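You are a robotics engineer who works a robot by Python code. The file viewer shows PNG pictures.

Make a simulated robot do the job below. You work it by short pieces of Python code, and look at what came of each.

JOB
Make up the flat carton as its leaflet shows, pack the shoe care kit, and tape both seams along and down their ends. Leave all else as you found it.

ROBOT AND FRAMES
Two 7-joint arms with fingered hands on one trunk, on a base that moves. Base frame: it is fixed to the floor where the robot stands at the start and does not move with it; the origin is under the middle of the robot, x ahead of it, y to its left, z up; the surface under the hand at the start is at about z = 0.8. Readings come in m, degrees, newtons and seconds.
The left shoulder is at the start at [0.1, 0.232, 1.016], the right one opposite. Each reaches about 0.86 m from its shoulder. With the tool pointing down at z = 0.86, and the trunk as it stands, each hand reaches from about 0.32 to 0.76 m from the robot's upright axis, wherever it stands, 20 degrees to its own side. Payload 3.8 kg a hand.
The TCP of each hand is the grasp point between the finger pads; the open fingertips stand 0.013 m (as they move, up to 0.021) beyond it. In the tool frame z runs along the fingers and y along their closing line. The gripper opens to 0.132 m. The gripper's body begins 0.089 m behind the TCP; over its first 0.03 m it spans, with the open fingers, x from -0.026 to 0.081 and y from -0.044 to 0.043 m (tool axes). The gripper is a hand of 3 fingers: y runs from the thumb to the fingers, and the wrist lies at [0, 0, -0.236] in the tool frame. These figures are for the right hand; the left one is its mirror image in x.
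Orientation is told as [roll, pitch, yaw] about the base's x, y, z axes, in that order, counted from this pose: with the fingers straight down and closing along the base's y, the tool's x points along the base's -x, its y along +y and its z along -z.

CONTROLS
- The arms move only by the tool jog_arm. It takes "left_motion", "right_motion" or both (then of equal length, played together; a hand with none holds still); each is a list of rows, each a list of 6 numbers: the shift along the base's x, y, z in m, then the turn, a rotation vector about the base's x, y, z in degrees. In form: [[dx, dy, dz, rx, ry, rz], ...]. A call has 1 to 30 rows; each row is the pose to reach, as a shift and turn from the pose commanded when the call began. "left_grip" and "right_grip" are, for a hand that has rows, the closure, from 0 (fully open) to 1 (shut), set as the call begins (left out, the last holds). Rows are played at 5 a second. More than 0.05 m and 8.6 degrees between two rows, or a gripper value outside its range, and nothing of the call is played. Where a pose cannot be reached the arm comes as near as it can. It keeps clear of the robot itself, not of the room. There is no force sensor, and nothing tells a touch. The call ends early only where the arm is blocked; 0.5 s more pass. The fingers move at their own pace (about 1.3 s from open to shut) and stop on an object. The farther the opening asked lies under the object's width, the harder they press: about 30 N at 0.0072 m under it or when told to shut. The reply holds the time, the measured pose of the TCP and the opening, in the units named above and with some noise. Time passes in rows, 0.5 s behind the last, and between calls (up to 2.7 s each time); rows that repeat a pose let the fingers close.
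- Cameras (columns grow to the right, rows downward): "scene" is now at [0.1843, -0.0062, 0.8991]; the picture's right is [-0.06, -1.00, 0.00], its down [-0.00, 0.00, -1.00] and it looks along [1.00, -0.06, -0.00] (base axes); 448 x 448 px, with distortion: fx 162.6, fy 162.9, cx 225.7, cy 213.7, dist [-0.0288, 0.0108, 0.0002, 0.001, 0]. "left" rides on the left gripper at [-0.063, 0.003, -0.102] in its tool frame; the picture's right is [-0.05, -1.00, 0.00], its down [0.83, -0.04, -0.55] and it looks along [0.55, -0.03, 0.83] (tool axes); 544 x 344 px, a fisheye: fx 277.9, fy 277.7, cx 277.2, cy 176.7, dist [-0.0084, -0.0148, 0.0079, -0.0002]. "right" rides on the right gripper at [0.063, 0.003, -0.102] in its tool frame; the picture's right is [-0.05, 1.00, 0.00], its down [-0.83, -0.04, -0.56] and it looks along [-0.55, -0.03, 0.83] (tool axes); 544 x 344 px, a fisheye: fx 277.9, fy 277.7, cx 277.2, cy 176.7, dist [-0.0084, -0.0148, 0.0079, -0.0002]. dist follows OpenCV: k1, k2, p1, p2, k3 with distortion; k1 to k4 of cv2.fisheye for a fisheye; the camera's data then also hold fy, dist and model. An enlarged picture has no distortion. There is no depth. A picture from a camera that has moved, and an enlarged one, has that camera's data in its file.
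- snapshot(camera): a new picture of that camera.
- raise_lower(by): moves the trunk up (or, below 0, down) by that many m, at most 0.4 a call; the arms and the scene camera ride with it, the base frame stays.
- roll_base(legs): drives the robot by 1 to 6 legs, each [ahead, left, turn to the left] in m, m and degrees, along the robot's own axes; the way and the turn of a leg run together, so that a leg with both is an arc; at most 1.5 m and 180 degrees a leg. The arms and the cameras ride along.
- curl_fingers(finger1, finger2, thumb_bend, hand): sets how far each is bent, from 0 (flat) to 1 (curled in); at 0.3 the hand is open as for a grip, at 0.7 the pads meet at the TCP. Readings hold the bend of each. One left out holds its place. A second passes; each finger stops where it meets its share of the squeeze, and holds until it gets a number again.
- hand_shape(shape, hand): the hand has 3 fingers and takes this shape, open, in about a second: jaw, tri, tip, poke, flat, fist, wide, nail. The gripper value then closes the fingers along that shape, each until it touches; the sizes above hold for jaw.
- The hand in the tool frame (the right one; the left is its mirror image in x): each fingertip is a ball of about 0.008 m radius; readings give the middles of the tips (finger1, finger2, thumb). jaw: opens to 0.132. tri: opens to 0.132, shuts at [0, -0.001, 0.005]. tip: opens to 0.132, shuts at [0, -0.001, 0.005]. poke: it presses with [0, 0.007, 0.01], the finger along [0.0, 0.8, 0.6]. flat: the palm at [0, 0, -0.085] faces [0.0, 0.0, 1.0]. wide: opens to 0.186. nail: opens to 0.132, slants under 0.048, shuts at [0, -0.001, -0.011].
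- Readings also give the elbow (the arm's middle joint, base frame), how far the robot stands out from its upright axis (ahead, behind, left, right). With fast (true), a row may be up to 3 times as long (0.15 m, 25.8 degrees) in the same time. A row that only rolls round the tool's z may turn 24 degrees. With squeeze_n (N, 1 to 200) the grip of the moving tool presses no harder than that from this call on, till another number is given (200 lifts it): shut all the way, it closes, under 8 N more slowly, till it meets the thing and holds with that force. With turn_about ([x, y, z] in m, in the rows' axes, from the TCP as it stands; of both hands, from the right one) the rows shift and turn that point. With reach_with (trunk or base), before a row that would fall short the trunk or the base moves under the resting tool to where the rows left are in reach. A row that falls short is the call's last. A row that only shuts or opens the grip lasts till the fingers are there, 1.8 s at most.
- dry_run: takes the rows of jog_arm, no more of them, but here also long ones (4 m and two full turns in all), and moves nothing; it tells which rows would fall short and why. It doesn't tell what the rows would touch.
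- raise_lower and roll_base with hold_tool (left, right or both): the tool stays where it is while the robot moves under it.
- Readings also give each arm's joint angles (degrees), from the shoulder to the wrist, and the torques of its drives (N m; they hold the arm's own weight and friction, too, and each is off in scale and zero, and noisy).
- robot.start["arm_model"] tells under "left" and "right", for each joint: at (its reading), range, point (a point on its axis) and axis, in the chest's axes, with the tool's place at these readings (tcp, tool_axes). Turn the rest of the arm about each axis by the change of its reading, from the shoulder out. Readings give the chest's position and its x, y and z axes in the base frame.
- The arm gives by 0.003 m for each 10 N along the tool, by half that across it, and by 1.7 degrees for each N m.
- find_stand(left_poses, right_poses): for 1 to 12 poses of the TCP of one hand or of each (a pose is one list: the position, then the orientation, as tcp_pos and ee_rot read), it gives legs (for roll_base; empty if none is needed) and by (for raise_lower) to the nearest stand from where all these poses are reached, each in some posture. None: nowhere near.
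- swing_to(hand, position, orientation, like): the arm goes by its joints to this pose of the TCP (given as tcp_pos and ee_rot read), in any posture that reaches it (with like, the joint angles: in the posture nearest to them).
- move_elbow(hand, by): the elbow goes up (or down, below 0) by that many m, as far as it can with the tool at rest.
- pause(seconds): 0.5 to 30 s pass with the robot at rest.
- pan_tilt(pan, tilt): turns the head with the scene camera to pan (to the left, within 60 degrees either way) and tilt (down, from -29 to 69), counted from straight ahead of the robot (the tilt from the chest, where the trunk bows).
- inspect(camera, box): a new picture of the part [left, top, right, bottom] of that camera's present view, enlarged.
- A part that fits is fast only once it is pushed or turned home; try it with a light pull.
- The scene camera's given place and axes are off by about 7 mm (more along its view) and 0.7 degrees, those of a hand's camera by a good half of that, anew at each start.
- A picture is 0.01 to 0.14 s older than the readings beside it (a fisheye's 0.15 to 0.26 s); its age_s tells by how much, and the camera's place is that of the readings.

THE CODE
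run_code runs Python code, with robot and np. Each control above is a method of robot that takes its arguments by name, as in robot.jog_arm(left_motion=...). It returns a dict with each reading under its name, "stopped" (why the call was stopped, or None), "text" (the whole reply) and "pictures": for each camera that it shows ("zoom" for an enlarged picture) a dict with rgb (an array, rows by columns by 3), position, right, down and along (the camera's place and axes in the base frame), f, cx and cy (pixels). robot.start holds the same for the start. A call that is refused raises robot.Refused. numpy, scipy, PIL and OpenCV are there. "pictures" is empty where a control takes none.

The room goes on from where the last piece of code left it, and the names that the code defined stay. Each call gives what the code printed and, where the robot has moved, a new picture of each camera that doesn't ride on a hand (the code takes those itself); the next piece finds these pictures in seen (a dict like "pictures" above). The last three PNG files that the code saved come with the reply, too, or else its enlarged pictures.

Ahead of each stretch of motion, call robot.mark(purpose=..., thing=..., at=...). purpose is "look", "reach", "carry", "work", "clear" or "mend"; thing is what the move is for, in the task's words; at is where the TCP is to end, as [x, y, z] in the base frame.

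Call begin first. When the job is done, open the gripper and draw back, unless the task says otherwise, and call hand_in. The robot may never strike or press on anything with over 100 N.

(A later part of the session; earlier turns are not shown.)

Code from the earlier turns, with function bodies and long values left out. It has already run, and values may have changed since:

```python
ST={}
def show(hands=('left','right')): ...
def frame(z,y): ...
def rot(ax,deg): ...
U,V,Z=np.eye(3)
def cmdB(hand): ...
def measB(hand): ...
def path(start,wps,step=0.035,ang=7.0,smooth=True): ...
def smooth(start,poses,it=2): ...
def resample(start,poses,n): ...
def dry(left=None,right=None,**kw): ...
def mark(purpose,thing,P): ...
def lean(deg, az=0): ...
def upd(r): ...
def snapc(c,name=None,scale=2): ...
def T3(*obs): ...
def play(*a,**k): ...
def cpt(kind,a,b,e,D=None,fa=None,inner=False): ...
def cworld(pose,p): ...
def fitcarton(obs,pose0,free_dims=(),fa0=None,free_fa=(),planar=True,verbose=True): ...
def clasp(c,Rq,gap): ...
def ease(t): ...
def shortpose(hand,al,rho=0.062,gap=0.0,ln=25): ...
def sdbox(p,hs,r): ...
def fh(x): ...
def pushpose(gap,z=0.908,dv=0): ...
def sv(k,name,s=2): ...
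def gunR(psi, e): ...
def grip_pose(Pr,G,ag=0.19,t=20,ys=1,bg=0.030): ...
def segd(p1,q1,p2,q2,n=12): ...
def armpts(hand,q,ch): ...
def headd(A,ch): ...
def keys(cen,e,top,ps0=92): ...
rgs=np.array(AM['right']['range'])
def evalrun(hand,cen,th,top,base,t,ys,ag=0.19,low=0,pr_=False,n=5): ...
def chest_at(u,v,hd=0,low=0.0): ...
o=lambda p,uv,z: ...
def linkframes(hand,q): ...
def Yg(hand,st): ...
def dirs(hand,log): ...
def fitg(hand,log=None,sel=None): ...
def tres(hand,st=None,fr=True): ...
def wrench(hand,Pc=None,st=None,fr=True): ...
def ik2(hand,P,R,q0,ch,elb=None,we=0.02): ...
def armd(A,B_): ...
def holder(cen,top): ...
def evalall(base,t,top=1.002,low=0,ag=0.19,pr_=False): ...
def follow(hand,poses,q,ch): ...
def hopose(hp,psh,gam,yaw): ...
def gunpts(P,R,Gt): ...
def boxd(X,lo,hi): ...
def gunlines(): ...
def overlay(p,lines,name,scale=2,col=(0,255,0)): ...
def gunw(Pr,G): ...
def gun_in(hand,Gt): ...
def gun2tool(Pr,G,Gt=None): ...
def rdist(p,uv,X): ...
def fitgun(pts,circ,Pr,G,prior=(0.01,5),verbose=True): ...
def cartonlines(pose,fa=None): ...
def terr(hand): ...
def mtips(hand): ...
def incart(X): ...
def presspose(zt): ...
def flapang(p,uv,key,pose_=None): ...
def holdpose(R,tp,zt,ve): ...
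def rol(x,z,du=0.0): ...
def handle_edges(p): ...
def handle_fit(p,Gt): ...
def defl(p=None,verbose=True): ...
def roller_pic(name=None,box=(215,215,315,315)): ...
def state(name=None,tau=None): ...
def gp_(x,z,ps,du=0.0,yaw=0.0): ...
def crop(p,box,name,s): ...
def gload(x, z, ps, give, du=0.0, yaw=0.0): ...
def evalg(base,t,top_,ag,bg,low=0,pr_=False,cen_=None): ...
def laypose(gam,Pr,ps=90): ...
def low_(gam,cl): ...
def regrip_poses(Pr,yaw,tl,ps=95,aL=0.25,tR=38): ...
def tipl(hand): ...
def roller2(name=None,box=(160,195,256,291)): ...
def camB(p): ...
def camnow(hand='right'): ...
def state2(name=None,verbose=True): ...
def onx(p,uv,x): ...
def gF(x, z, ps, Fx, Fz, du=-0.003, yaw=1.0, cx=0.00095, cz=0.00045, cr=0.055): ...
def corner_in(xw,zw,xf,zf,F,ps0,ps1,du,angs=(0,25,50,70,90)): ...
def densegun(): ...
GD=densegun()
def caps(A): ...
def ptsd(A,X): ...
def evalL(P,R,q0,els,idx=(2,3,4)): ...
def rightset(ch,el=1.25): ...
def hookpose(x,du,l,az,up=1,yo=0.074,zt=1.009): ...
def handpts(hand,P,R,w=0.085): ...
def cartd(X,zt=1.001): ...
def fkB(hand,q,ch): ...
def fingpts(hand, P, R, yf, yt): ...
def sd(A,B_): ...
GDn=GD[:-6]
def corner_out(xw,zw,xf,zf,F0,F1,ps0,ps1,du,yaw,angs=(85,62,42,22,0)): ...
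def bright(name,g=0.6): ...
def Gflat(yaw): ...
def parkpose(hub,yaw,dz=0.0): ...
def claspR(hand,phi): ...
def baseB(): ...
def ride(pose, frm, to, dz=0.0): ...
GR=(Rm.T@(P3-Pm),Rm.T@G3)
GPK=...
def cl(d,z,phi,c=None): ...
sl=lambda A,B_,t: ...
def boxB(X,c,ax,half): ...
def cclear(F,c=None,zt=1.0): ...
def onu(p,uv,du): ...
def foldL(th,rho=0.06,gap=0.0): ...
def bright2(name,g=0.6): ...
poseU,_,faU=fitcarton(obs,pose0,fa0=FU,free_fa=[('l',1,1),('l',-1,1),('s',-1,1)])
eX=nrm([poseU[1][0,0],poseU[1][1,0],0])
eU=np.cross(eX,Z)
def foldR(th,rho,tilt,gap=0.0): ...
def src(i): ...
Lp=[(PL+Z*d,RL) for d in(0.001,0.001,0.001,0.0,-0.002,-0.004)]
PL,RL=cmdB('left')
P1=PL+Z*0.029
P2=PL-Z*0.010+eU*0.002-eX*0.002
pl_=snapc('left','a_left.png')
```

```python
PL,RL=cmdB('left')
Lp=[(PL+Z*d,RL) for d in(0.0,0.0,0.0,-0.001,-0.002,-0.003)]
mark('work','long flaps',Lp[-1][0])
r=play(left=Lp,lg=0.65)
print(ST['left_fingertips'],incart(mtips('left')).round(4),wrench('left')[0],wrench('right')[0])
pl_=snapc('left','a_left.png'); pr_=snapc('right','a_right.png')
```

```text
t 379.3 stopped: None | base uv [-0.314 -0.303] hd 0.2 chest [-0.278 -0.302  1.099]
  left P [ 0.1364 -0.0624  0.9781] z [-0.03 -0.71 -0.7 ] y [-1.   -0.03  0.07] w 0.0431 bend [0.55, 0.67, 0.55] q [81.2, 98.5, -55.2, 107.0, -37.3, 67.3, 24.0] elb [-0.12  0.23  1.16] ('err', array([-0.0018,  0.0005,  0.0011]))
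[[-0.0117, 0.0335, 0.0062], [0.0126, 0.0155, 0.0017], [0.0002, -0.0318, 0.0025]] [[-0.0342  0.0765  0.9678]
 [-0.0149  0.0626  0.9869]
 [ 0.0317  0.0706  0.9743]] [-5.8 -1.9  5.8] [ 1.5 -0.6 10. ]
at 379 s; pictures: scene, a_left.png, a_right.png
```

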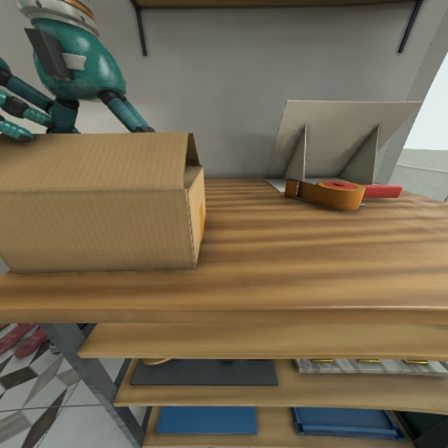

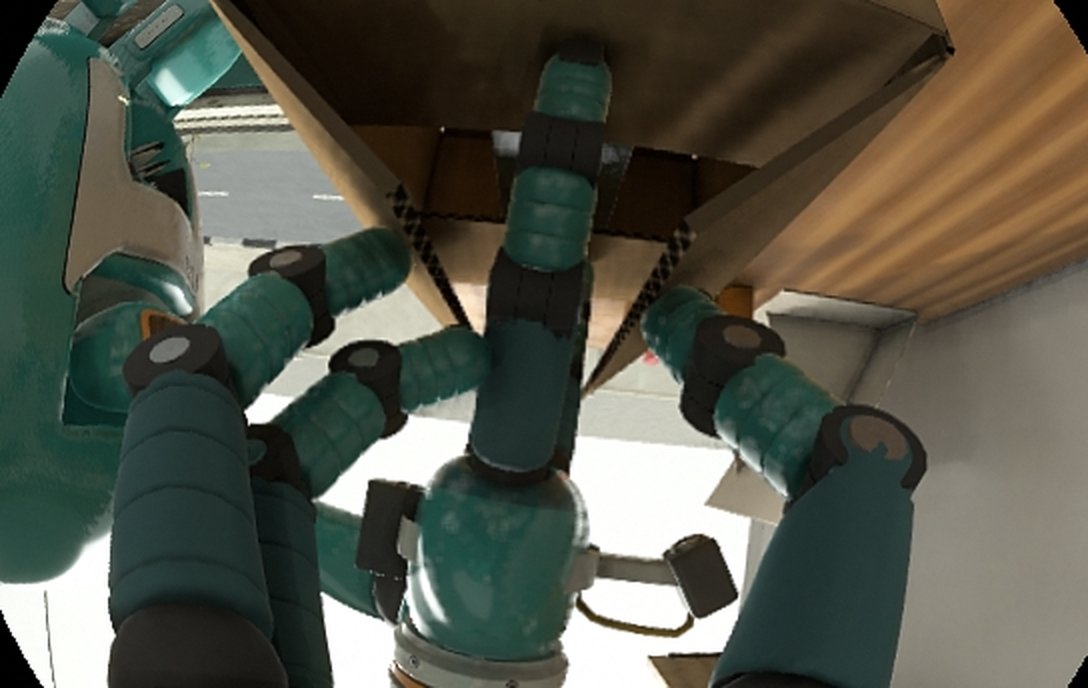

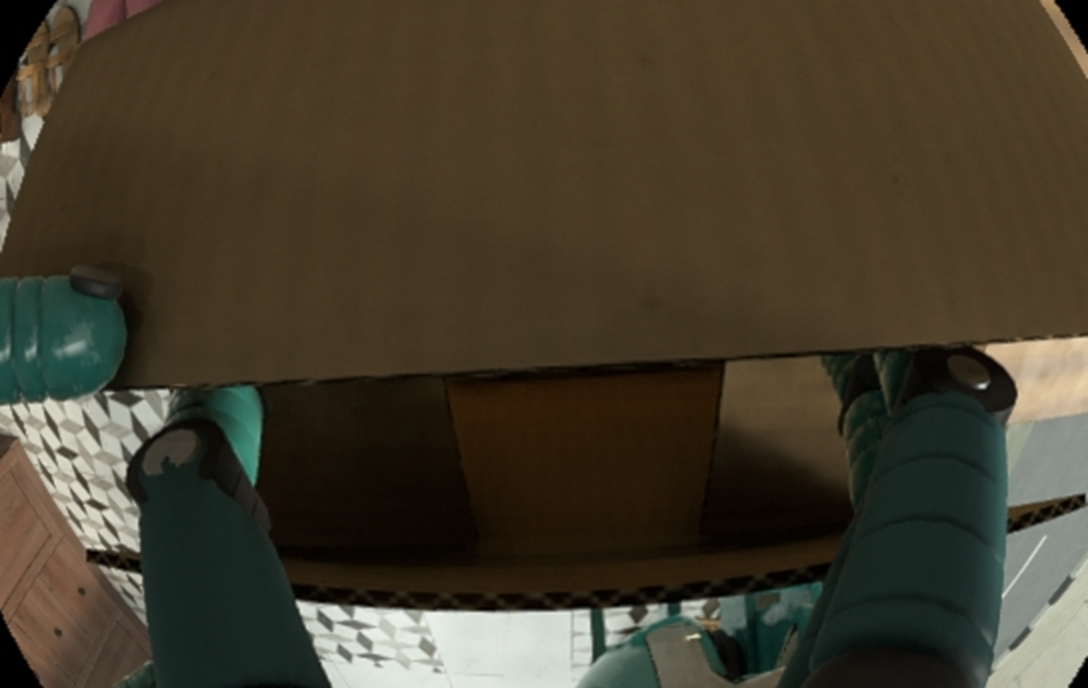

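```python
print(flapang(pl_,(388,192),('l',1,1,2),poseU),flapang(pl_,(695,235),('l',-1,1,2),poseU))
mark('work','long flaps',cmdB('left')[0])
r=upd(robot.curl_fingers(finger1=0.535,finger2=0.5,thumb_bend=0.535,hand='left')); show(['left'])
print(ST['left_fingertips'],ST['left_bend'],incart(mtips('left')).round(4),wrench('left')[0],wrench('right')[0])
pl_=snapc('left','a_left.png'); pr_=snapc('right','a_right.png')
```

```text
(48.5, 0.6) (47.5, 0.1)
t 380.4 stopped: None | base uv [-0.314 -0.303] hd 0.2 chest [-0.277 -0.302  1.099]
  left P [ 0.1382 -0.0617  0.9785] z [-0.03 -0.71 -0.7 ] y [-1.   -0.03  0.07] w 0.0615 bend [0.52, 0.5, 0.5] q [81.3, 98.4, -55.2, 106.8, -37.5, 67.3, 24.0] elb [-0.12  0.24  1.15] ('err', array([-0.    ,  0.0011,  0.0015]))
[[-0.0121, 0.0371, 0.0071], [0.012, 0.0409, 0.0048], [-0.0004, -0.0381, 0.0033]] [0.52, 0.5, 0.5] [[-0.036   0.0767  0.9674]
 [-0.0386  0.0614  0.9863]
 [ 0.0398  0.0711  0.9734]] [ 0.3 -0.5  6.5] [ 0.7 -0.8 10.9]
at 380 s; pictures: scene, a_left.png, a_right.png
```

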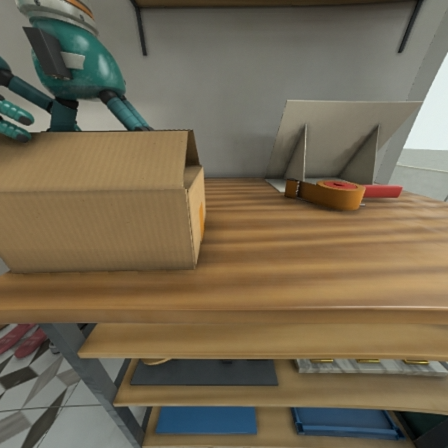

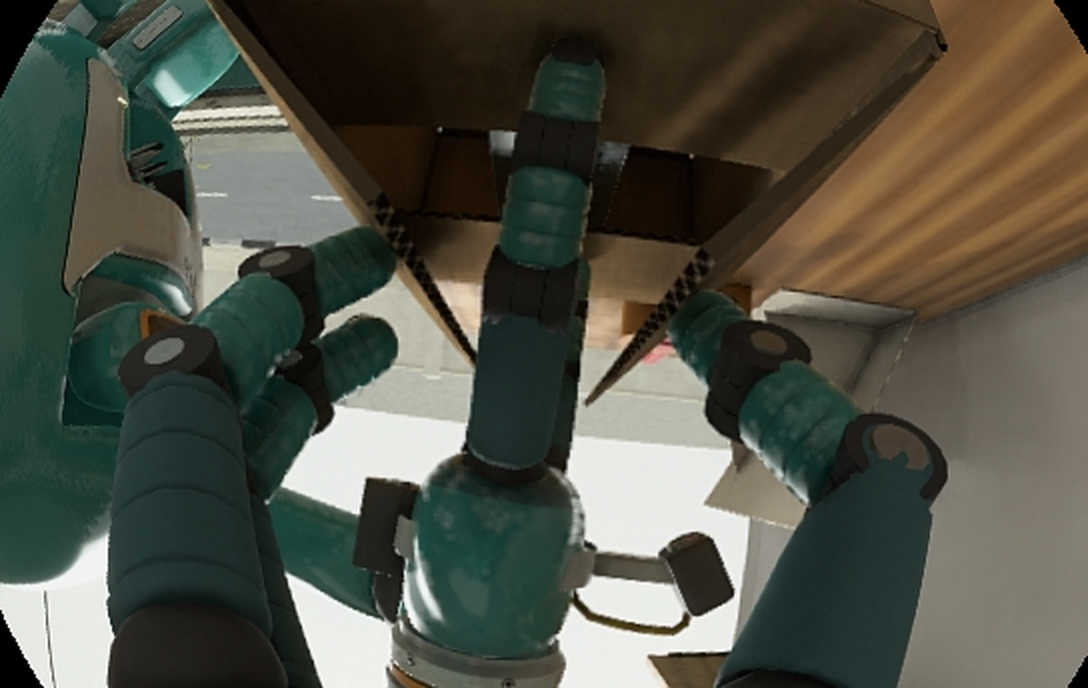

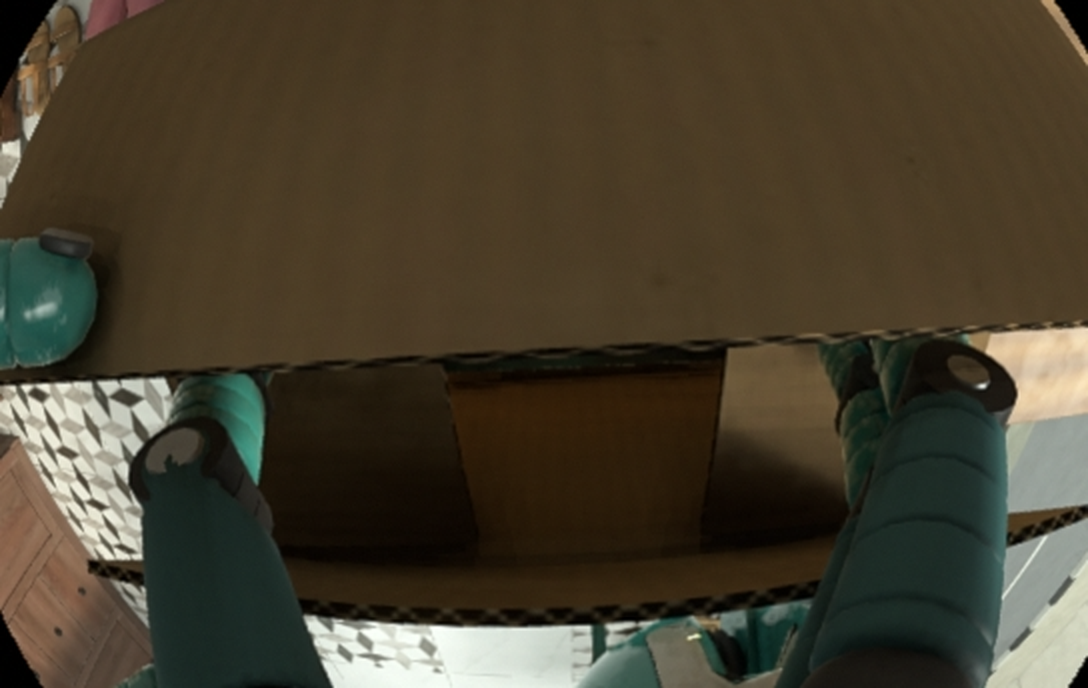

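```python
print(flapang(pl_,(367,205),('l',1,1,2),poseU),flapang(pl_,(714,262),('l',-1,1,2),poseU))
PG=grip_pose(GPK[0]+GPK[1][:,2]*0.004,GPK[1],0.1085,35,1,0.062); print(PG[0],PG[1].round(2), parkpose((0.2976,-0.5987),0)[0])
PR,RR=cmdB('right'); up=-RR[:,2]
Rup=[(PR+up*d-eX*e_x-eU*e_u,RR) for d,e_x,e_u in((0.012,0.001,0.001),(0.032,0.006,0.0012),(0.056,0.014,0.0012),(0.080,0.026,0.001))]
pre=(PG[0]-PG[1][:,2]*0.075,PG[1])
Rgo=path(Rup[-1],[(Rup[-1][0]+np.array([0.004,-0.05,0.022]),sl(RR,PG[1],0.12),0.035),(np.array([0.215,-0.42,1.02]),sl(RR,PG[1],0.62),0.042),(np.array([0.285,-0.615,0.965]),sl(RR,PG[1],0.96),0.042),(pre[0],pre[1],0.035)],ang=8.3)
Rgo=smooth(Rup[-1],Rgo,2); print(len(Rgo))
gp=GPK[0]+GDn@GPK[1].T
FL=fingpts('left',*measB('left'),0.038,0.038)
for P,R in Rup+Rgo: F=fingpts('right',P,R,0.072,0.072); print(P.round(3),'carton',round(cclear(F,zt=0.978),3),'left',round(sd(F,FL),3),'gun',round(sd(F,np.c_[gp,0*gp[:,0]]),3),'umax',round((F[:,0]+F[:,3]).max(),3))
dry(right=Rup+Rgo+[PG])
```

```text
(46.5, 0.2) (43.5, 0.3)
[ 0.29761347 -0.60172071  0.83637935] [[ 0.   -1.    0.  ]
 [-0.82 -0.    0.57]
 [-0.57 -0.   -0.82]] [ 0.29788016 -0.6005703   0.83711352]
17
[ 0.141 -0.134  0.931] carton -0.011 left 0.017 gun 0.339 umax 0.218
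[ 0.139 -0.138  0.951] carton -0.011 left 0.016 gun 0.341 umax 0.216
[ 0.138 -0.146  0.975] carton -0.008 left 0.015 gun 0.344 umax 0.215
[ 0.136 -0.157  0.999] carton 0.006 left 0.02 gun 0.344 umax 0.214
[ 0.139 -0.183  1.009] carton 0.017 left 0.044 gun 0.331 umax 0.22
[ 0.144 -0.211  1.017] carton 0.028 left 0.073 gun 0.317 umax 0.228
[ 0.154 -0.244  1.02 ] carton 0.035 left 0.104 gun 0.298 umax 0.239
[ 0.165 -0.278  1.021] carton 0.037 left 0.142 gun 0.273 umax 0.251
[ 0.178 -0.314  1.02 ] carton 0.038 left 0.183 gun 0.249 umax 0.261
[ 0.19  -0.349  1.02 ] carton 0.051 left 0.226 gun 0.226 umax 0.27
[ 0.203 -0.384  1.02 ] carton 0.085 left 0.27 gun 0.206 umax 0.277
[ 0.215 -0.419  1.017] carton 0.125 left 0.314 gun 0.187 umax 0.288
[ 0.227 -0.452  1.01 ] carton 0.164 left 0.355 gun 0.166 umax 0.305
[ 0.238 -0.485  1.002] carton 0.203 left 0.395 gun 0.146 umax 0.319
[ 0.25  -0.518  0.992] carton 0.243 left 0.435 gun 0.129 umax 0.333
[ 0.262 -0.55   0.983] carton 0.283 left 0.472 gun 0.115 umax 0.347
[ 0.273 -0.581  0.973] carton 0.313 left 0.499 gun 0.101 umax 0.359
[ 0.282 -0.606  0.96 ] carton 0.334 left 0.521 gun 0.089 umax 0.369
[ 0.289 -0.623  0.942] carton 0.348 left 0.536 gun 0.071 umax 0.375
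[ 0.293 -0.635  0.92 ] carton 0.358 left 0.547 gun 0.053 umax 0.38
[ 0.298 -0.644  0.898] carton 0.366 left 0.558 gun 0.038 umax 0.384
every row is in reach
right fingertips at the last pose, as now bent (base frame): [[0.629, -0.386, 0.822], [0.627, -0.366, 0.835], [0.772, -0.358, 0.831]]
at 380 s; pictures: scene
```

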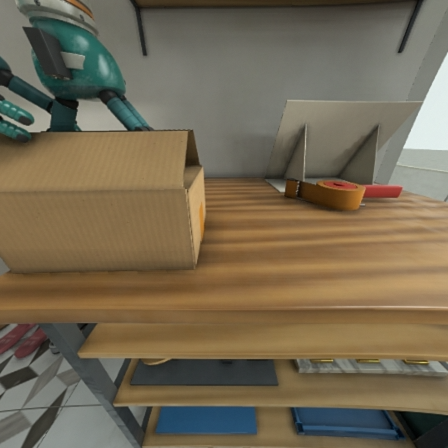

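```python
PL,RL=cmdB('left')
Rp=Rup+Rgo[:3]
Lp=[(PL-Z*d,RL) for d in(0.0,0.0,0.001,0.003,0.009,0.016,0.023)]
mark('work','long flaps',Lp[-1][0])
r=play(left=Lp,right=Rp)
print(ST['left_fingertips'],ST['left_bend'],incart(mtips('left')).round(4),wrench('left')[0],wrench('right')[0])
pl_=snapc('left','a_left.png'); pr_=snapc('right','a_right.png')
```

```text
t 382.2 stopped: None | base uv [-0.314 -0.303] hd 0.2 chest [-0.277 -0.302  1.099]
  left P [ 0.1389 -0.0631  0.9596] z [-0.02 -0.71 -0.7 ] y [-1.   -0.03  0.06] w 0.048 bend [0.58, 0.5, 0.52] q [79.0, 97.8, -55.8, 107.1, -38.1, 64.8, 21.9] elb [-0.12  0.24  1.15] ('err', array([ 0.0007, -0.0003,  0.0056]))
  right P [ 0.1537 -0.2466  1.0181] z [-0.03  0.09 -1.  ] y [-0.28 -0.96 -0.08] w 0.1283 bend [0.31, 0.31, 0.31] q [119.9, 32.7, -60.8, 85.3, -79.6, 101.1, 8.0] elb [ 0.09 -0.54  1.17] ('err', array([ 0.0002, -0.003 , -0.0019]))
[[-0.0112, 0.0281, 0.0064], [0.012, 0.0409, 0.0048], [-0.0006, -0.0346, 0.0019]] [0.58, 0.5, 0.52] [[-0.0262  0.0751  0.9488]
 [-0.0379  0.0599  0.9672]
 [ 0.037   0.0709  0.9558]] [ 1.7 -0.9 14.2] [ 0.3 -0.2  2.8]
at 382 s; pictures: scene, a_left.png, a_right.png
```

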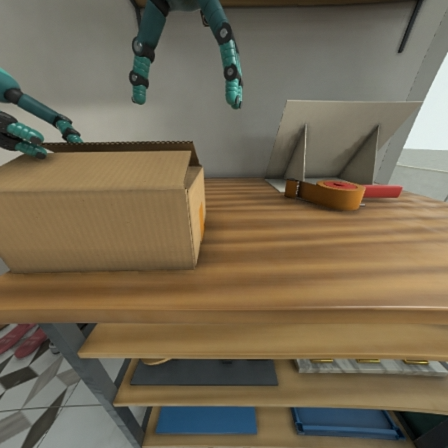

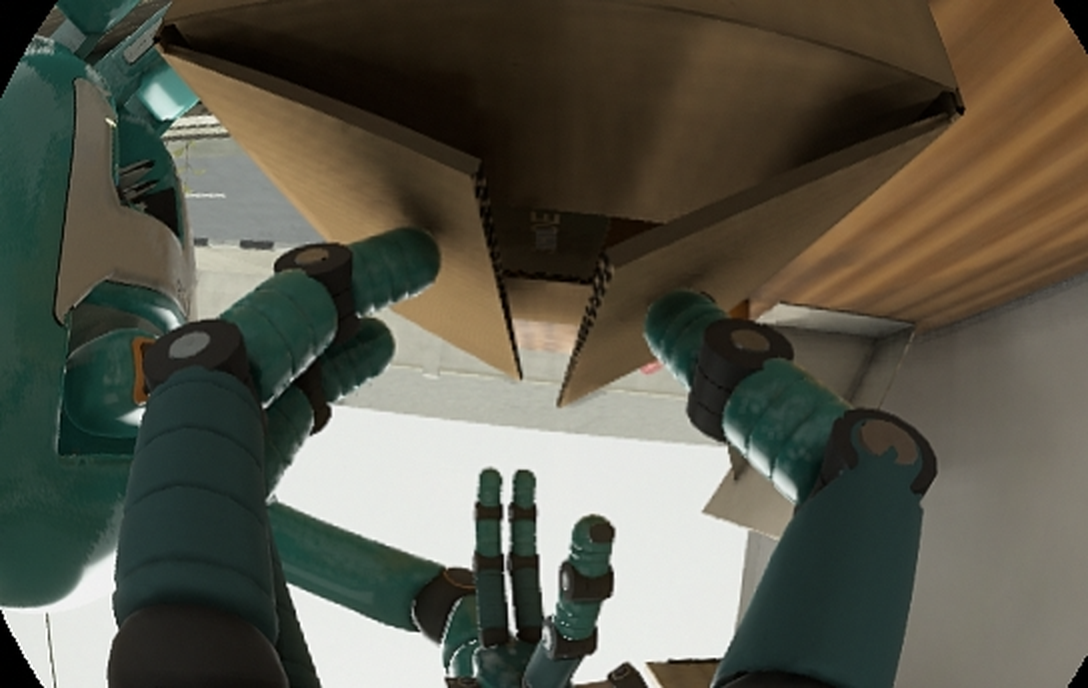

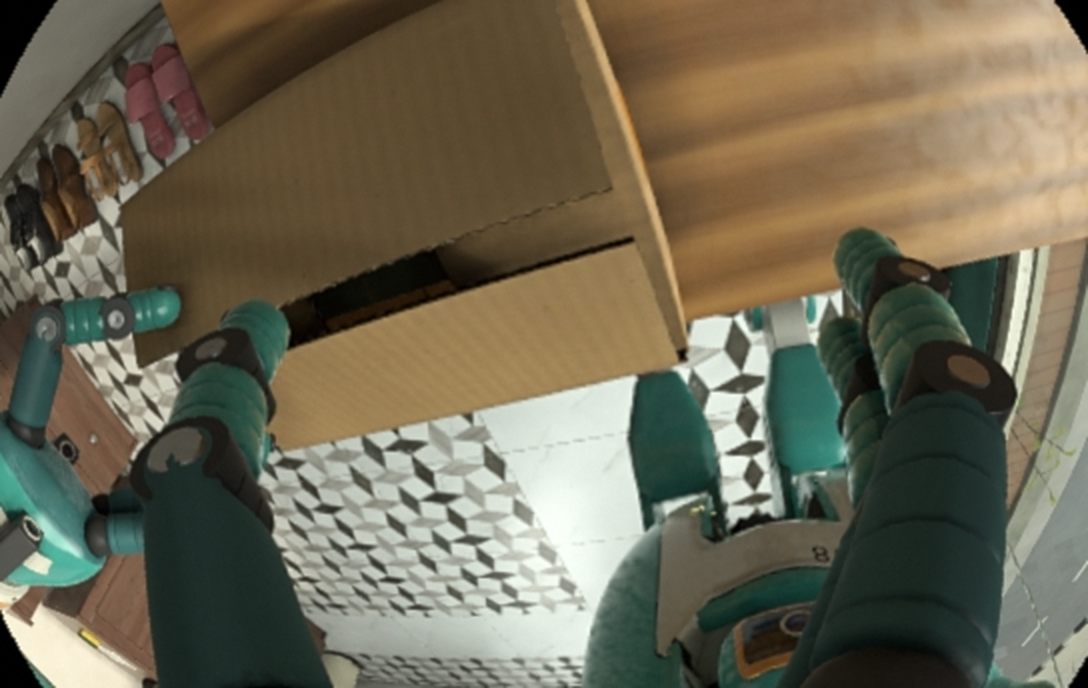

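```python
PL,RL=cmdB('left'); R1=rot(eX,6)@RL; print(R1[:,1].round(3))
if R1[2,1]<RL[2,1]: R1=rot(eX,-6)@RL
print(R1[:,1].round(3))
P1=PL-Z*0.0245-eU*0.003
Rp=Rgo[3:]
Lp=resample((PL,RL),[(P1,R1)],7)+[(P1,R1)]*(len(Rp)-7)
dry(left=Lp,right=Rp)
mark('reach','tape gun',PG[0])
r=play(left=Lp,right=Rp,rg=0.0)
print(ST['left_fingertips'],ST['left_bend'],incart(mtips('left')).round(4),wrench('left')[0],wrench('right')[0])
pl_=snapc('left','a_left.png'); pr_=snapc('right','a_right.png'); overlay(pr_,gunw(*GPK),'a_right.png'); ps_=snapc('scene','a_scene.png')
```

```text
[-0.984 -0.029  0.174]
[-0.984 -0.029  0.174]
every row is in reach
left fingertips at the last pose, as now bent (base frame): [[0.439, 0.142, 0.921], [0.432, 0.124, 0.941], [0.502, 0.146, 0.922]]
right fingertips at the last pose, as now bent (base frame): [[0.635, -0.428, 0.883], [0.632, -0.409, 0.898], [0.777, -0.4, 0.893]]
t 386.1 stopped: None | base uv [-0.314 -0.303] hd 0.2 chest [-0.278 -0.302  1.099]
  left P [ 0.1347 -0.0614  0.9355] z [-0.1  -0.71 -0.69] y [-0.98 -0.03  0.18] w 0.0718 bend [0.43, 0.5, 0.52] q [78.1, 94.2, -57.6, 103.8, -38.1, 68.4, 24.1] elb [-0.11  0.23  1.14] ('err', array([-0.0005,  0.0016,  0.006 ]))
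  right P [ 0.2964 -0.6403  0.897 ] z [ 0.01  0.57 -0.82] y [-1.   -0.   -0.01] w 0.1319 bend [0.3, 0.3, 0.29] q [86.0, 68.8, -51.0, 54.1, -62.6, 89.9, 4.4] elb [-0.   -0.76  1.08] ('err', array([-0.0011,  0.0041, -0.001 ]))
[[-0.0117, 0.0533, 0.0063], [0.012, 0.0409, 0.0048], [0.0003, -0.0332, 0.002]] [0.43, 0.5, 0.52] [[-0.0563  0.0775  0.9324]
 [-0.0409  0.0619  0.9478]
 [ 0.0309  0.072   0.9285]] [-2.4  2.1 18.7] [-0.1 -1.3  2.6]
at 386 s; pictures: scene, a_left.png, a_right.png, a_scene.png
```

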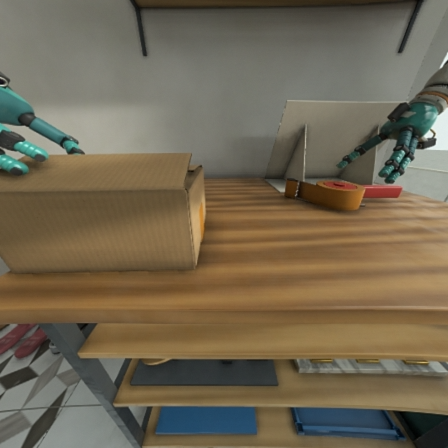

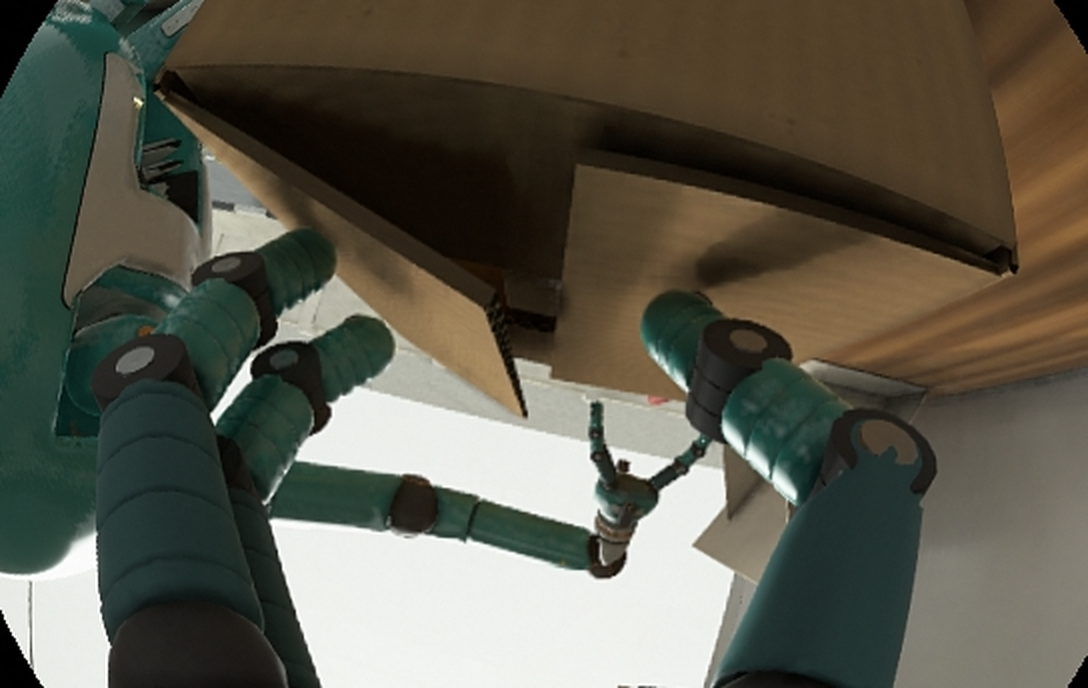

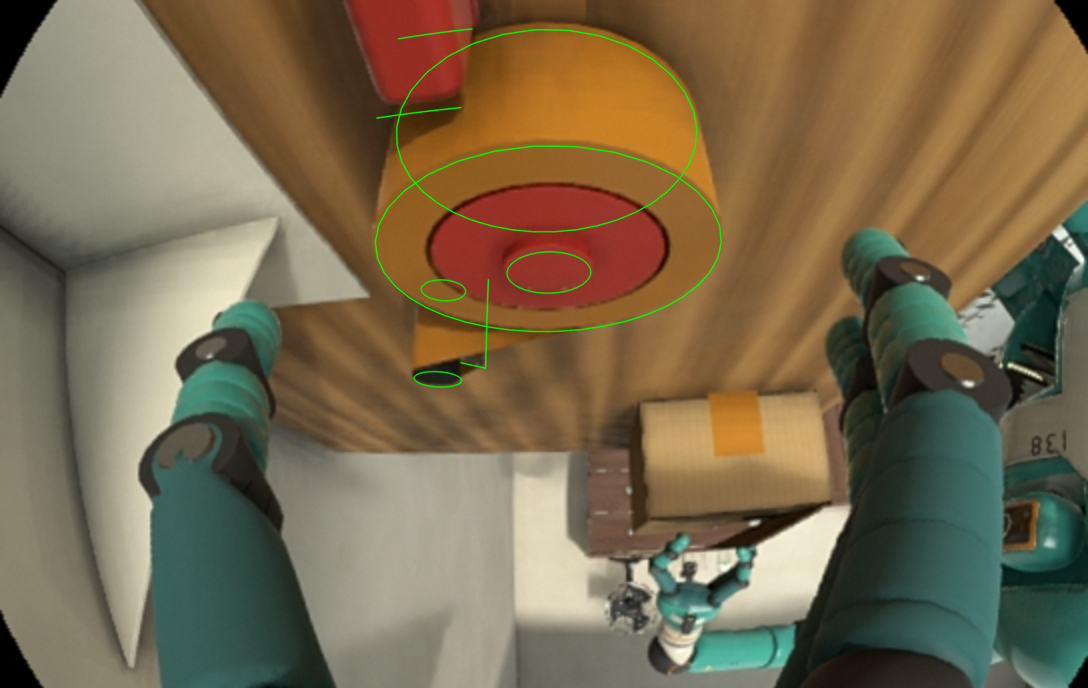

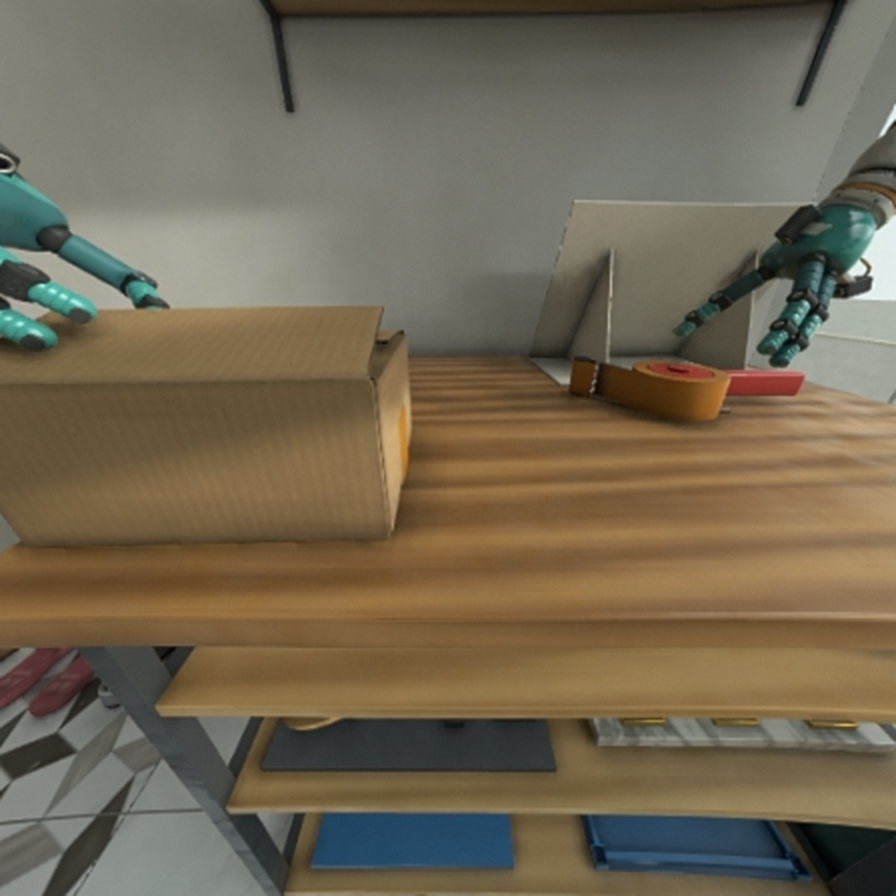

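```python
PL,RL=cmdB('left'); R1=rot(eX,-1.5)@RL; P1=PL-Z*0.003+eU*0.002
Rp=resample(cmdB('right'),[(PG[0]-np.array([-0.0005,0.002,-0.002]),PG[1])],5)
Lp=[(PL+eU*0.002+Z*0.002,R1),(PL+eU*0.003+Z*0.002,R1),(PL+eU*0.003+Z*0.001,R1),(P1+Z*0.002,R1),(P1,R1)]
mark('reach','tape gun',PG[0])
r=play(left=Lp,right=Rp,lg=0.77)
print(ST['left_fingertips'],ST['left_bend'],incart(mtips('left')).round(4),wrench('left')[0],wrench('right')[0])
print('tips in gun frame',((mtips('right')-GPK[0])@GPK[1]).round(4))
pl_=snapc('left','a_left.png'); pr_=snapc('right','a_right.png'); overlay(pr_,gunw(*GPK),'a_right.png'); ps_=snapc('scene','a_scene.png')
```

```text
t 387.6 stopped: None | base uv [-0.314 -0.303] hd 0.2 chest [-0.278 -0.302  1.099]
  left P [ 0.138 -0.062  0.932] z [-0.08 -0.71 -0.7 ] y [-0.99 -0.03  0.15] w 0.0557 bend [0.41, 0.56, 0.58] q [77.5, 94.3, -57.5, 104.1, -38.6, 66.9, 23.2] elb [-0.11  0.23  1.14] ('err', array([0.0007, 0.0009, 0.0055]))
  right P [ 0.2957 -0.6024  0.8349] z [ 0.    0.57 -0.82] y [-1.   -0.   -0.01] w 0.1319 bend [0.3, 0.3, 0.29] q [80.8, 65.3, -51.9, 58.9, -64.1, 81.5, 6.2] elb [-0.   -0.76  1.05] ('err', array([-0.0024,  0.0013, -0.0035]))
[[-0.0118, 0.0567, 0.0039], [0.0119, 0.0311, 0.0036], [0.0004, -0.026, 0.0021]] [0.41, 0.56, 0.58] [[-0.0561  0.0782  0.9297]
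 [-0.0281  0.0619  0.9426]
 [ 0.0272  0.0713  0.9268]] [-1.7 -1.3 19.7] [-0.5 -0.7  1.8]
tips in gun frame [[ 1.165e-01  1.380e-01 -8.100e-03]
 [ 9.660e-02  1.385e-01  5.200e-03]
 [ 1.062e-01 -1.090e-02 -1.000e-04]]
at 389 s; pictures: scene, a_left.png, a_right.png, a_scene.png
```

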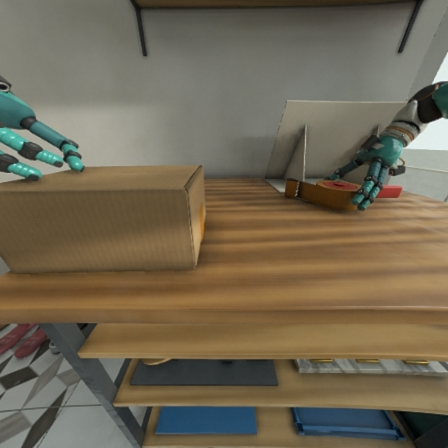

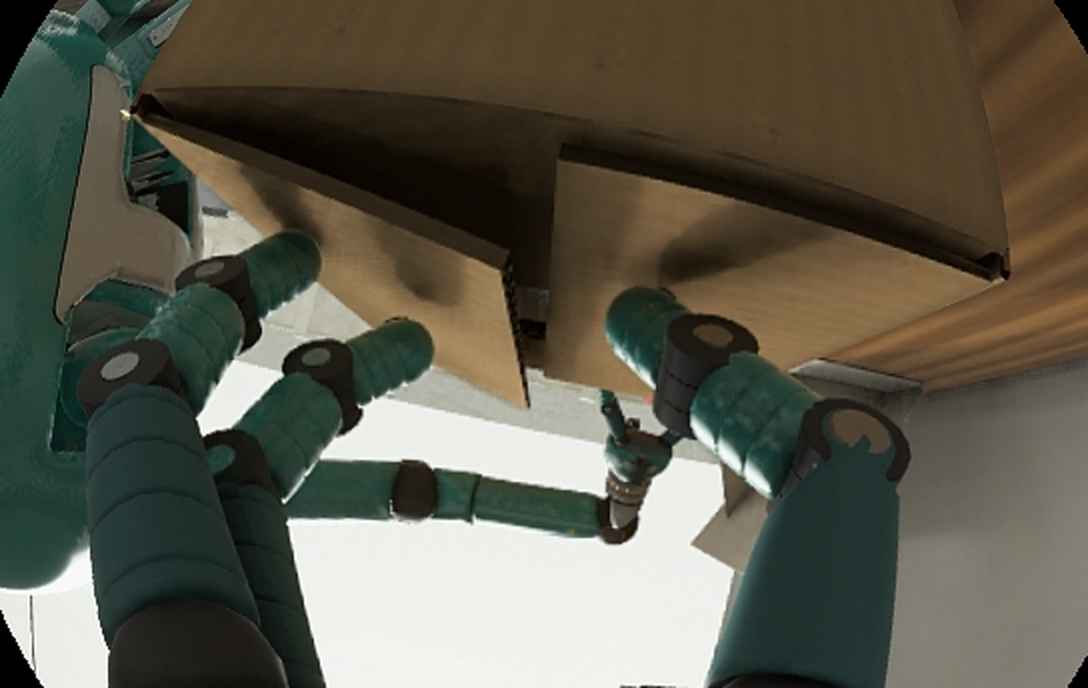

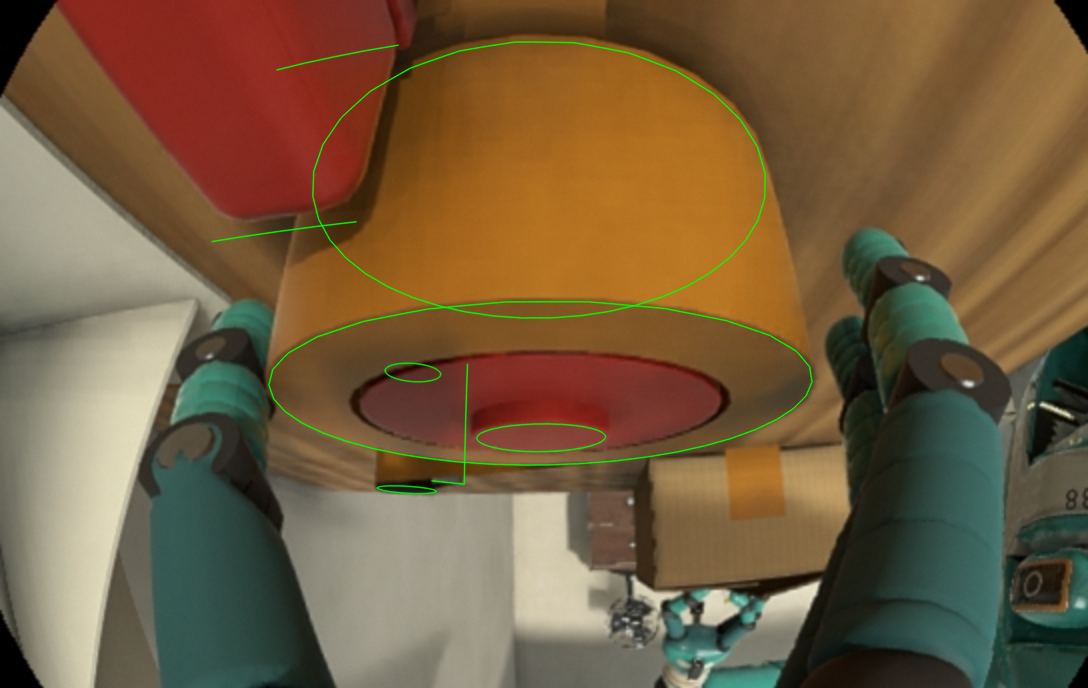

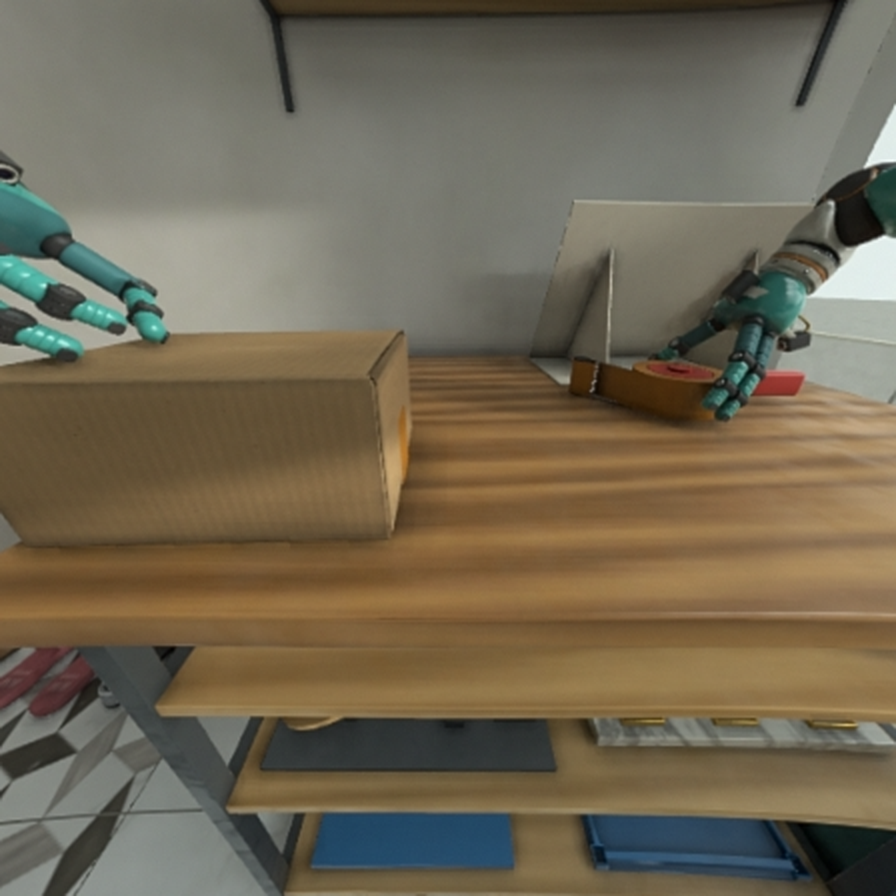

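```python
PR,RR=cmdB('right'); P1=PR+np.array([0.0012,0,0.002])
mark('reach','tape gun',P1)
r=play(right=[(P1,RR)]*2,rg=1.0,squeeze_n=200)
print(ST['right_fingertips'],'tips in gun frame',((mtips('right')-GPK[0])@GPK[1]).round(4))
show(['left']); print(ST['left_fingertips'],ST['left_bend'],incart(mtips('left')).round(4),wrench('left')[0],wrench('right')[0])
pl_=snapc('left','a_left.png'); pr_=snapc('right','a_right.png'); overlay(pr_,gunw(*GPK),'a_right.png')
```

```text
t 390.1 stopped: None | base uv [-0.314 -0.303] hd 0.2 chest [-0.279 -0.303  1.101]
  right P [ 0.2985 -0.602   0.8397] z [ 0.01  0.57 -0.82] y [-1.   -0.   -0.01] w 0.115 bend [0.36, 0.37, 0.34] q [81.4, 65.1, -51.9, 58.1, -64.2, 82.0, 6.1] elb [-0.   -0.76  1.05] ('err', array([-0.0009,  0.0018, -0.0007]))
[[0.0122, 0.0637, 0.006], [-0.0119, 0.0618, 0.0053], [0.0, -0.0658, 0.0045]] tips in gun frame [[ 0.1153  0.1248 -0.005 ]
 [ 0.0961  0.123   0.0095]
 [ 0.1061 -0.0047  0.004 ]]
t 390.1 stopped: None | base uv [-0.314 -0.303] hd 0.2 chest [-0.279 -0.303  1.101]
  left P [ 0.1349 -0.0622  0.9293] z [-0.08 -0.71 -0.7 ] y [-0.99 -0.03  0.15] w 0.0436 bend [0.49, 0.6, 0.6] q [77.2, 94.5, -57.5, 104.7, -38.8, 66.4, 22.7] elb [-0.11  0.23  1.14] ('err', array([-0.0023,  0.0007,  0.0028]))
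[[-0.0119, 0.0425, 0.005], [0.0122, 0.0251, 0.0046], [0.0, -0.0208, 0.0008]] [0.49, 0.6, 0.6] [[-0.0452  0.0777  0.9237]
 [-0.0254  0.061   0.9384]
 [ 0.0191  0.0722  0.9257]] [-4.8 -2.3 13.5] [-0.3 -0.9  1.8]
at 391 s; pictures: scene, a_left.png, a_right.png
```

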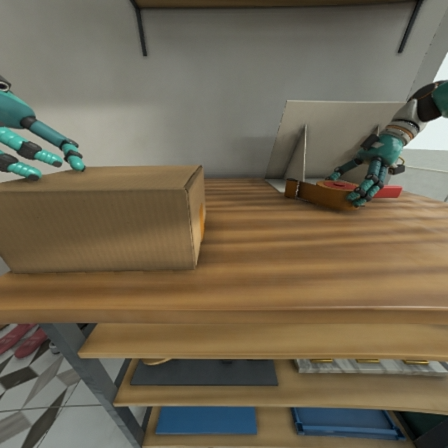

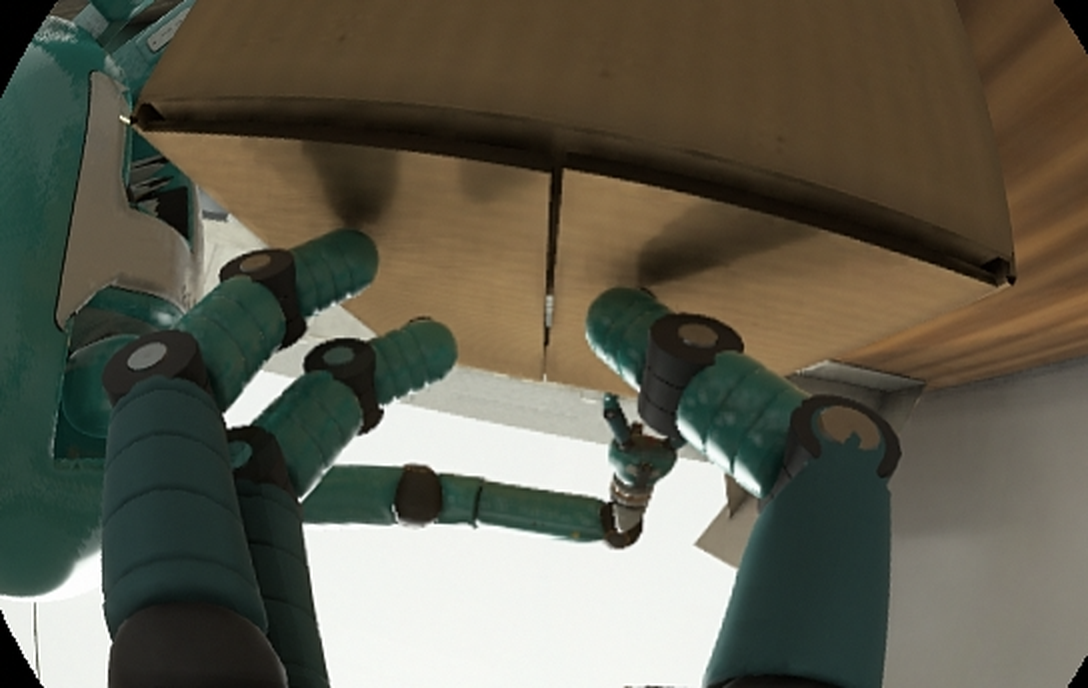

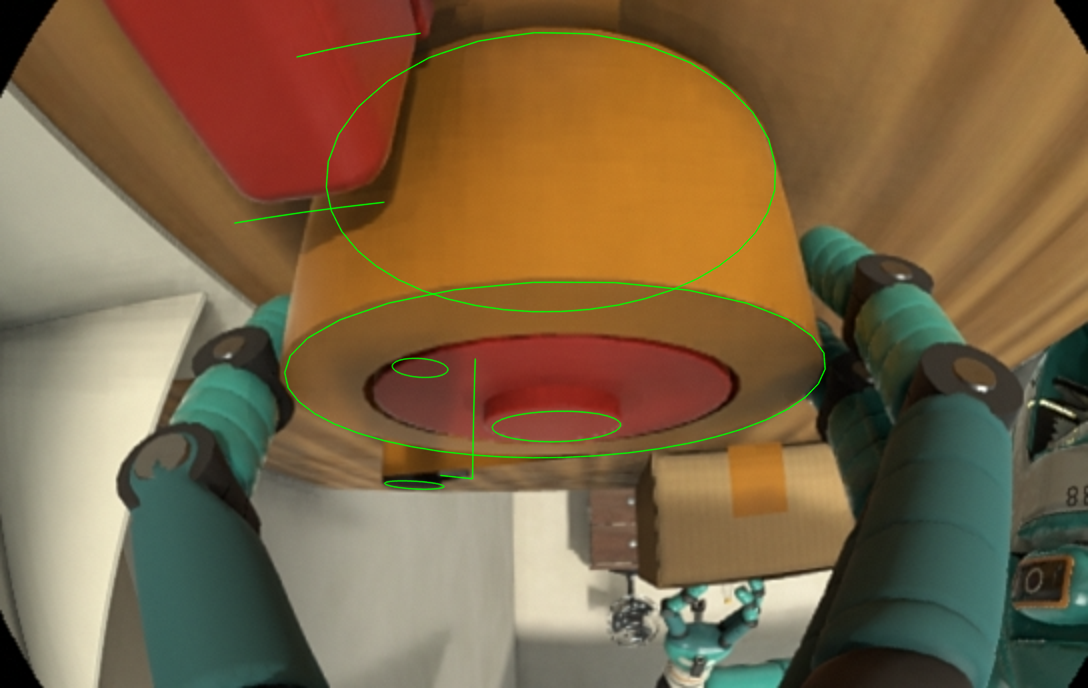

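```python
import itertools,time
print(rgs.tolist()); print(GD.shape,GDn.min(0),GDn.max(0))
ER=np.zeros(3)
RK=[gp_(-0.136,0.864,93),gp_(-0.125,0.927,90),gp_(0.005,0.927,90),gp_(0.06,0.927,66),gp_(0.104,0.927,44),gp_(0.136,0.91,37),gp_(0.136,0.857,35.5),gp_(0.14,0.858,56)]
RSP=[np.r_[fingpts('right',P,R,0.058,0.058),np.c_[P+R@GR[0]+GDn@(R@GR[1]).T,np.full(len(GDn),0.002)]] for P,R in RK]
print('min z of gun/hand',[round((S[:,2]-S[:,3]).min(),3) for S in RSP])
def tippose(x,du,l,az,zt=0.9255,roll=0):
    z=lean(l,az); R=frame(z,np.cross(Z,z)*-1); R=R@rot(np.array([0,0,1.]),roll)
    tp=np.array([[-0.012,0.012,0.005],[0.012,0.012,0.005],[0,-0.012,0.004]])@R.T; i=tp[:,2].argmin()
    return rol(x,zt,du)-tp[i],R
print(tippose(0.07,0,45,-90)[1].round(2))
LH=cmdB('left')
t0=time.time()
for st in[(-0.44,0.055,-8,0.0),(-0.44,0.055,-8,0.08),(-0.42,0.0,-8,0.0),(-0.42,0.0,0,0.0),(-0.40,0.05,-15,0.0)]:
    ch=chest_at(*st); out=[]; q=np.array([100,40,-60,100,-60,60,0.])
    for el in(1.05,1.3):
        o_=[]
        for P,R in RK:
            s=ik2('right',P,R,q,ch,elb=el-st[3],we=0.01); q=s['q']; o_.append((s['ep'],s['m'],round(headd(s['A'],ch),3)))
        print(st,el,'ep',max(t[0] for t in o_),'m',[t[1] for t in o_],'head',min(t[2] for t in o_),q)
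    s=ik2('left',*LH,ST['left_joint angles'],ch,elb=1.1,we=0.005); print('   left hold',s['q'],s['ep'],s['m'],s['A']['el'].round(2))
print(time.time()-t0)
```

```text
[[-66.0, 170.0], [-23.0, 147.0], [-147.0, 147.0], [2.0, 144.0], [-164.0, 164.0], [-115.0, 115.0], [-172.0, 172.0]]
(90, 3) [-0.012 -0.012 -0.031] [0.296 0.116 0.027]
min z of gun/hand [np.float64(0.85), np.float64(0.913), np.float64(0.913), np.float64(0.913), np.float64(0.913), np.float64(0.896), np.float64(0.843), np.float64(0.844)]
[[ 0.   -1.    0.  ]
 [-0.71 -0.   -0.71]
 [ 0.71 -0.   -0.71]]
(-0.44, 0.055, -8, 0.0) 1.05 ep 0.0 m [19, 22, 9, 5, 12, 16, 19, 11] head 0.034 [  98.   18.  -97.   93. -153.   92.  -12.]
(-0.44, 0.055, -8, 0.0) 1.3 ep 0.0001 m [9, 17, 10, 20, 31, 25, 19, 28] head 0.039 [ 118.   11. -119.   92. -134.   77.    7.]
   left hold [ 81.  30. -70.  53. -57.  57.  36.] 0.0 51 [-0.07  0.3   1.13]
(-0.44, 0.055, -8, 0.08) 1.05 ep 0.0 m [28, 29, 18, 12, 6, 7, 10, 12] head 0.065 [ 111.   26.  -85.  104. -150.  103.  -20.]
(-0.44, 0.055, -8, 0.08) 1.3 ep 0.0 m [20, 27, 21, 26, 21, 22, 24, 28] head 0.063 [ 133.   23. -109.  104. -131.   87.   -0.]
   left hold [ 98.  44. -72.  72. -57.  55.  50.] 0.0 60 [-0.03  0.34  1.1 ]
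(-0.42, 0.0, -8, 0.0) 1.05 ep 0.0001 m [11, 15, 6, 8, 13, 15, 16, 15] head 0.001 [ 101.    9.  -97.   87. -149.   94.  -10.]
(-0.42, 0.0, -8, 0.0) 1.3 ep 0.0001 m [2, 11, 10, 25, 29, 17, 12, 26] head 0.017 [ 120.    3. -117.   87. -128.   79.    7.]
   left hold [ 76.  41. -68.  68. -60.  56.  40.] 0.0 59 [-0.06  0.31  1.13]
(-0.42, 0.0, 0, 0.0) 1.05 ep 0.0001 m [8, 15, 5, 9, 9, 11, 15, 16] head 0.03 [ 100.   17.  -98.   94. -147.   99.   -6.]
(-0.42, 0.0, 0, 0.0) 1.3 ep 0.0001 m [1, 11, 9, 25, 25, 23, 18, 28] head 0.037 [ 119.   10. -119.   94. -127.   83.   11.]
   left hold [ 81.  27. -69.  53. -58.  61.  33.] 0.0 50 [-0.08  0.28  1.13]
(-0.4, 0.05, -15, 0.0) 1.05 ep 0.0 m [19, 21, 8, 5, 13, 15, 18, 11] head 0.013 [ 100.   11.  -97.   95. -153.   94.  -11.]
(-0.4, 0.05, -15, 0.0) 1.3 ep 0.0001 m [8, 16, 9, 20, 30, 19, 13, 27] head 0.015 [ 122.    4. -117.   94. -133.   78.    9.]
   left hold [ 73.  47. -67.  79. -67.  49.  52.] 0.0 65 [-0.01  0.35  1.13]
13.703927755355835
at 391 s; pictures: none, as the robot has not moved
```

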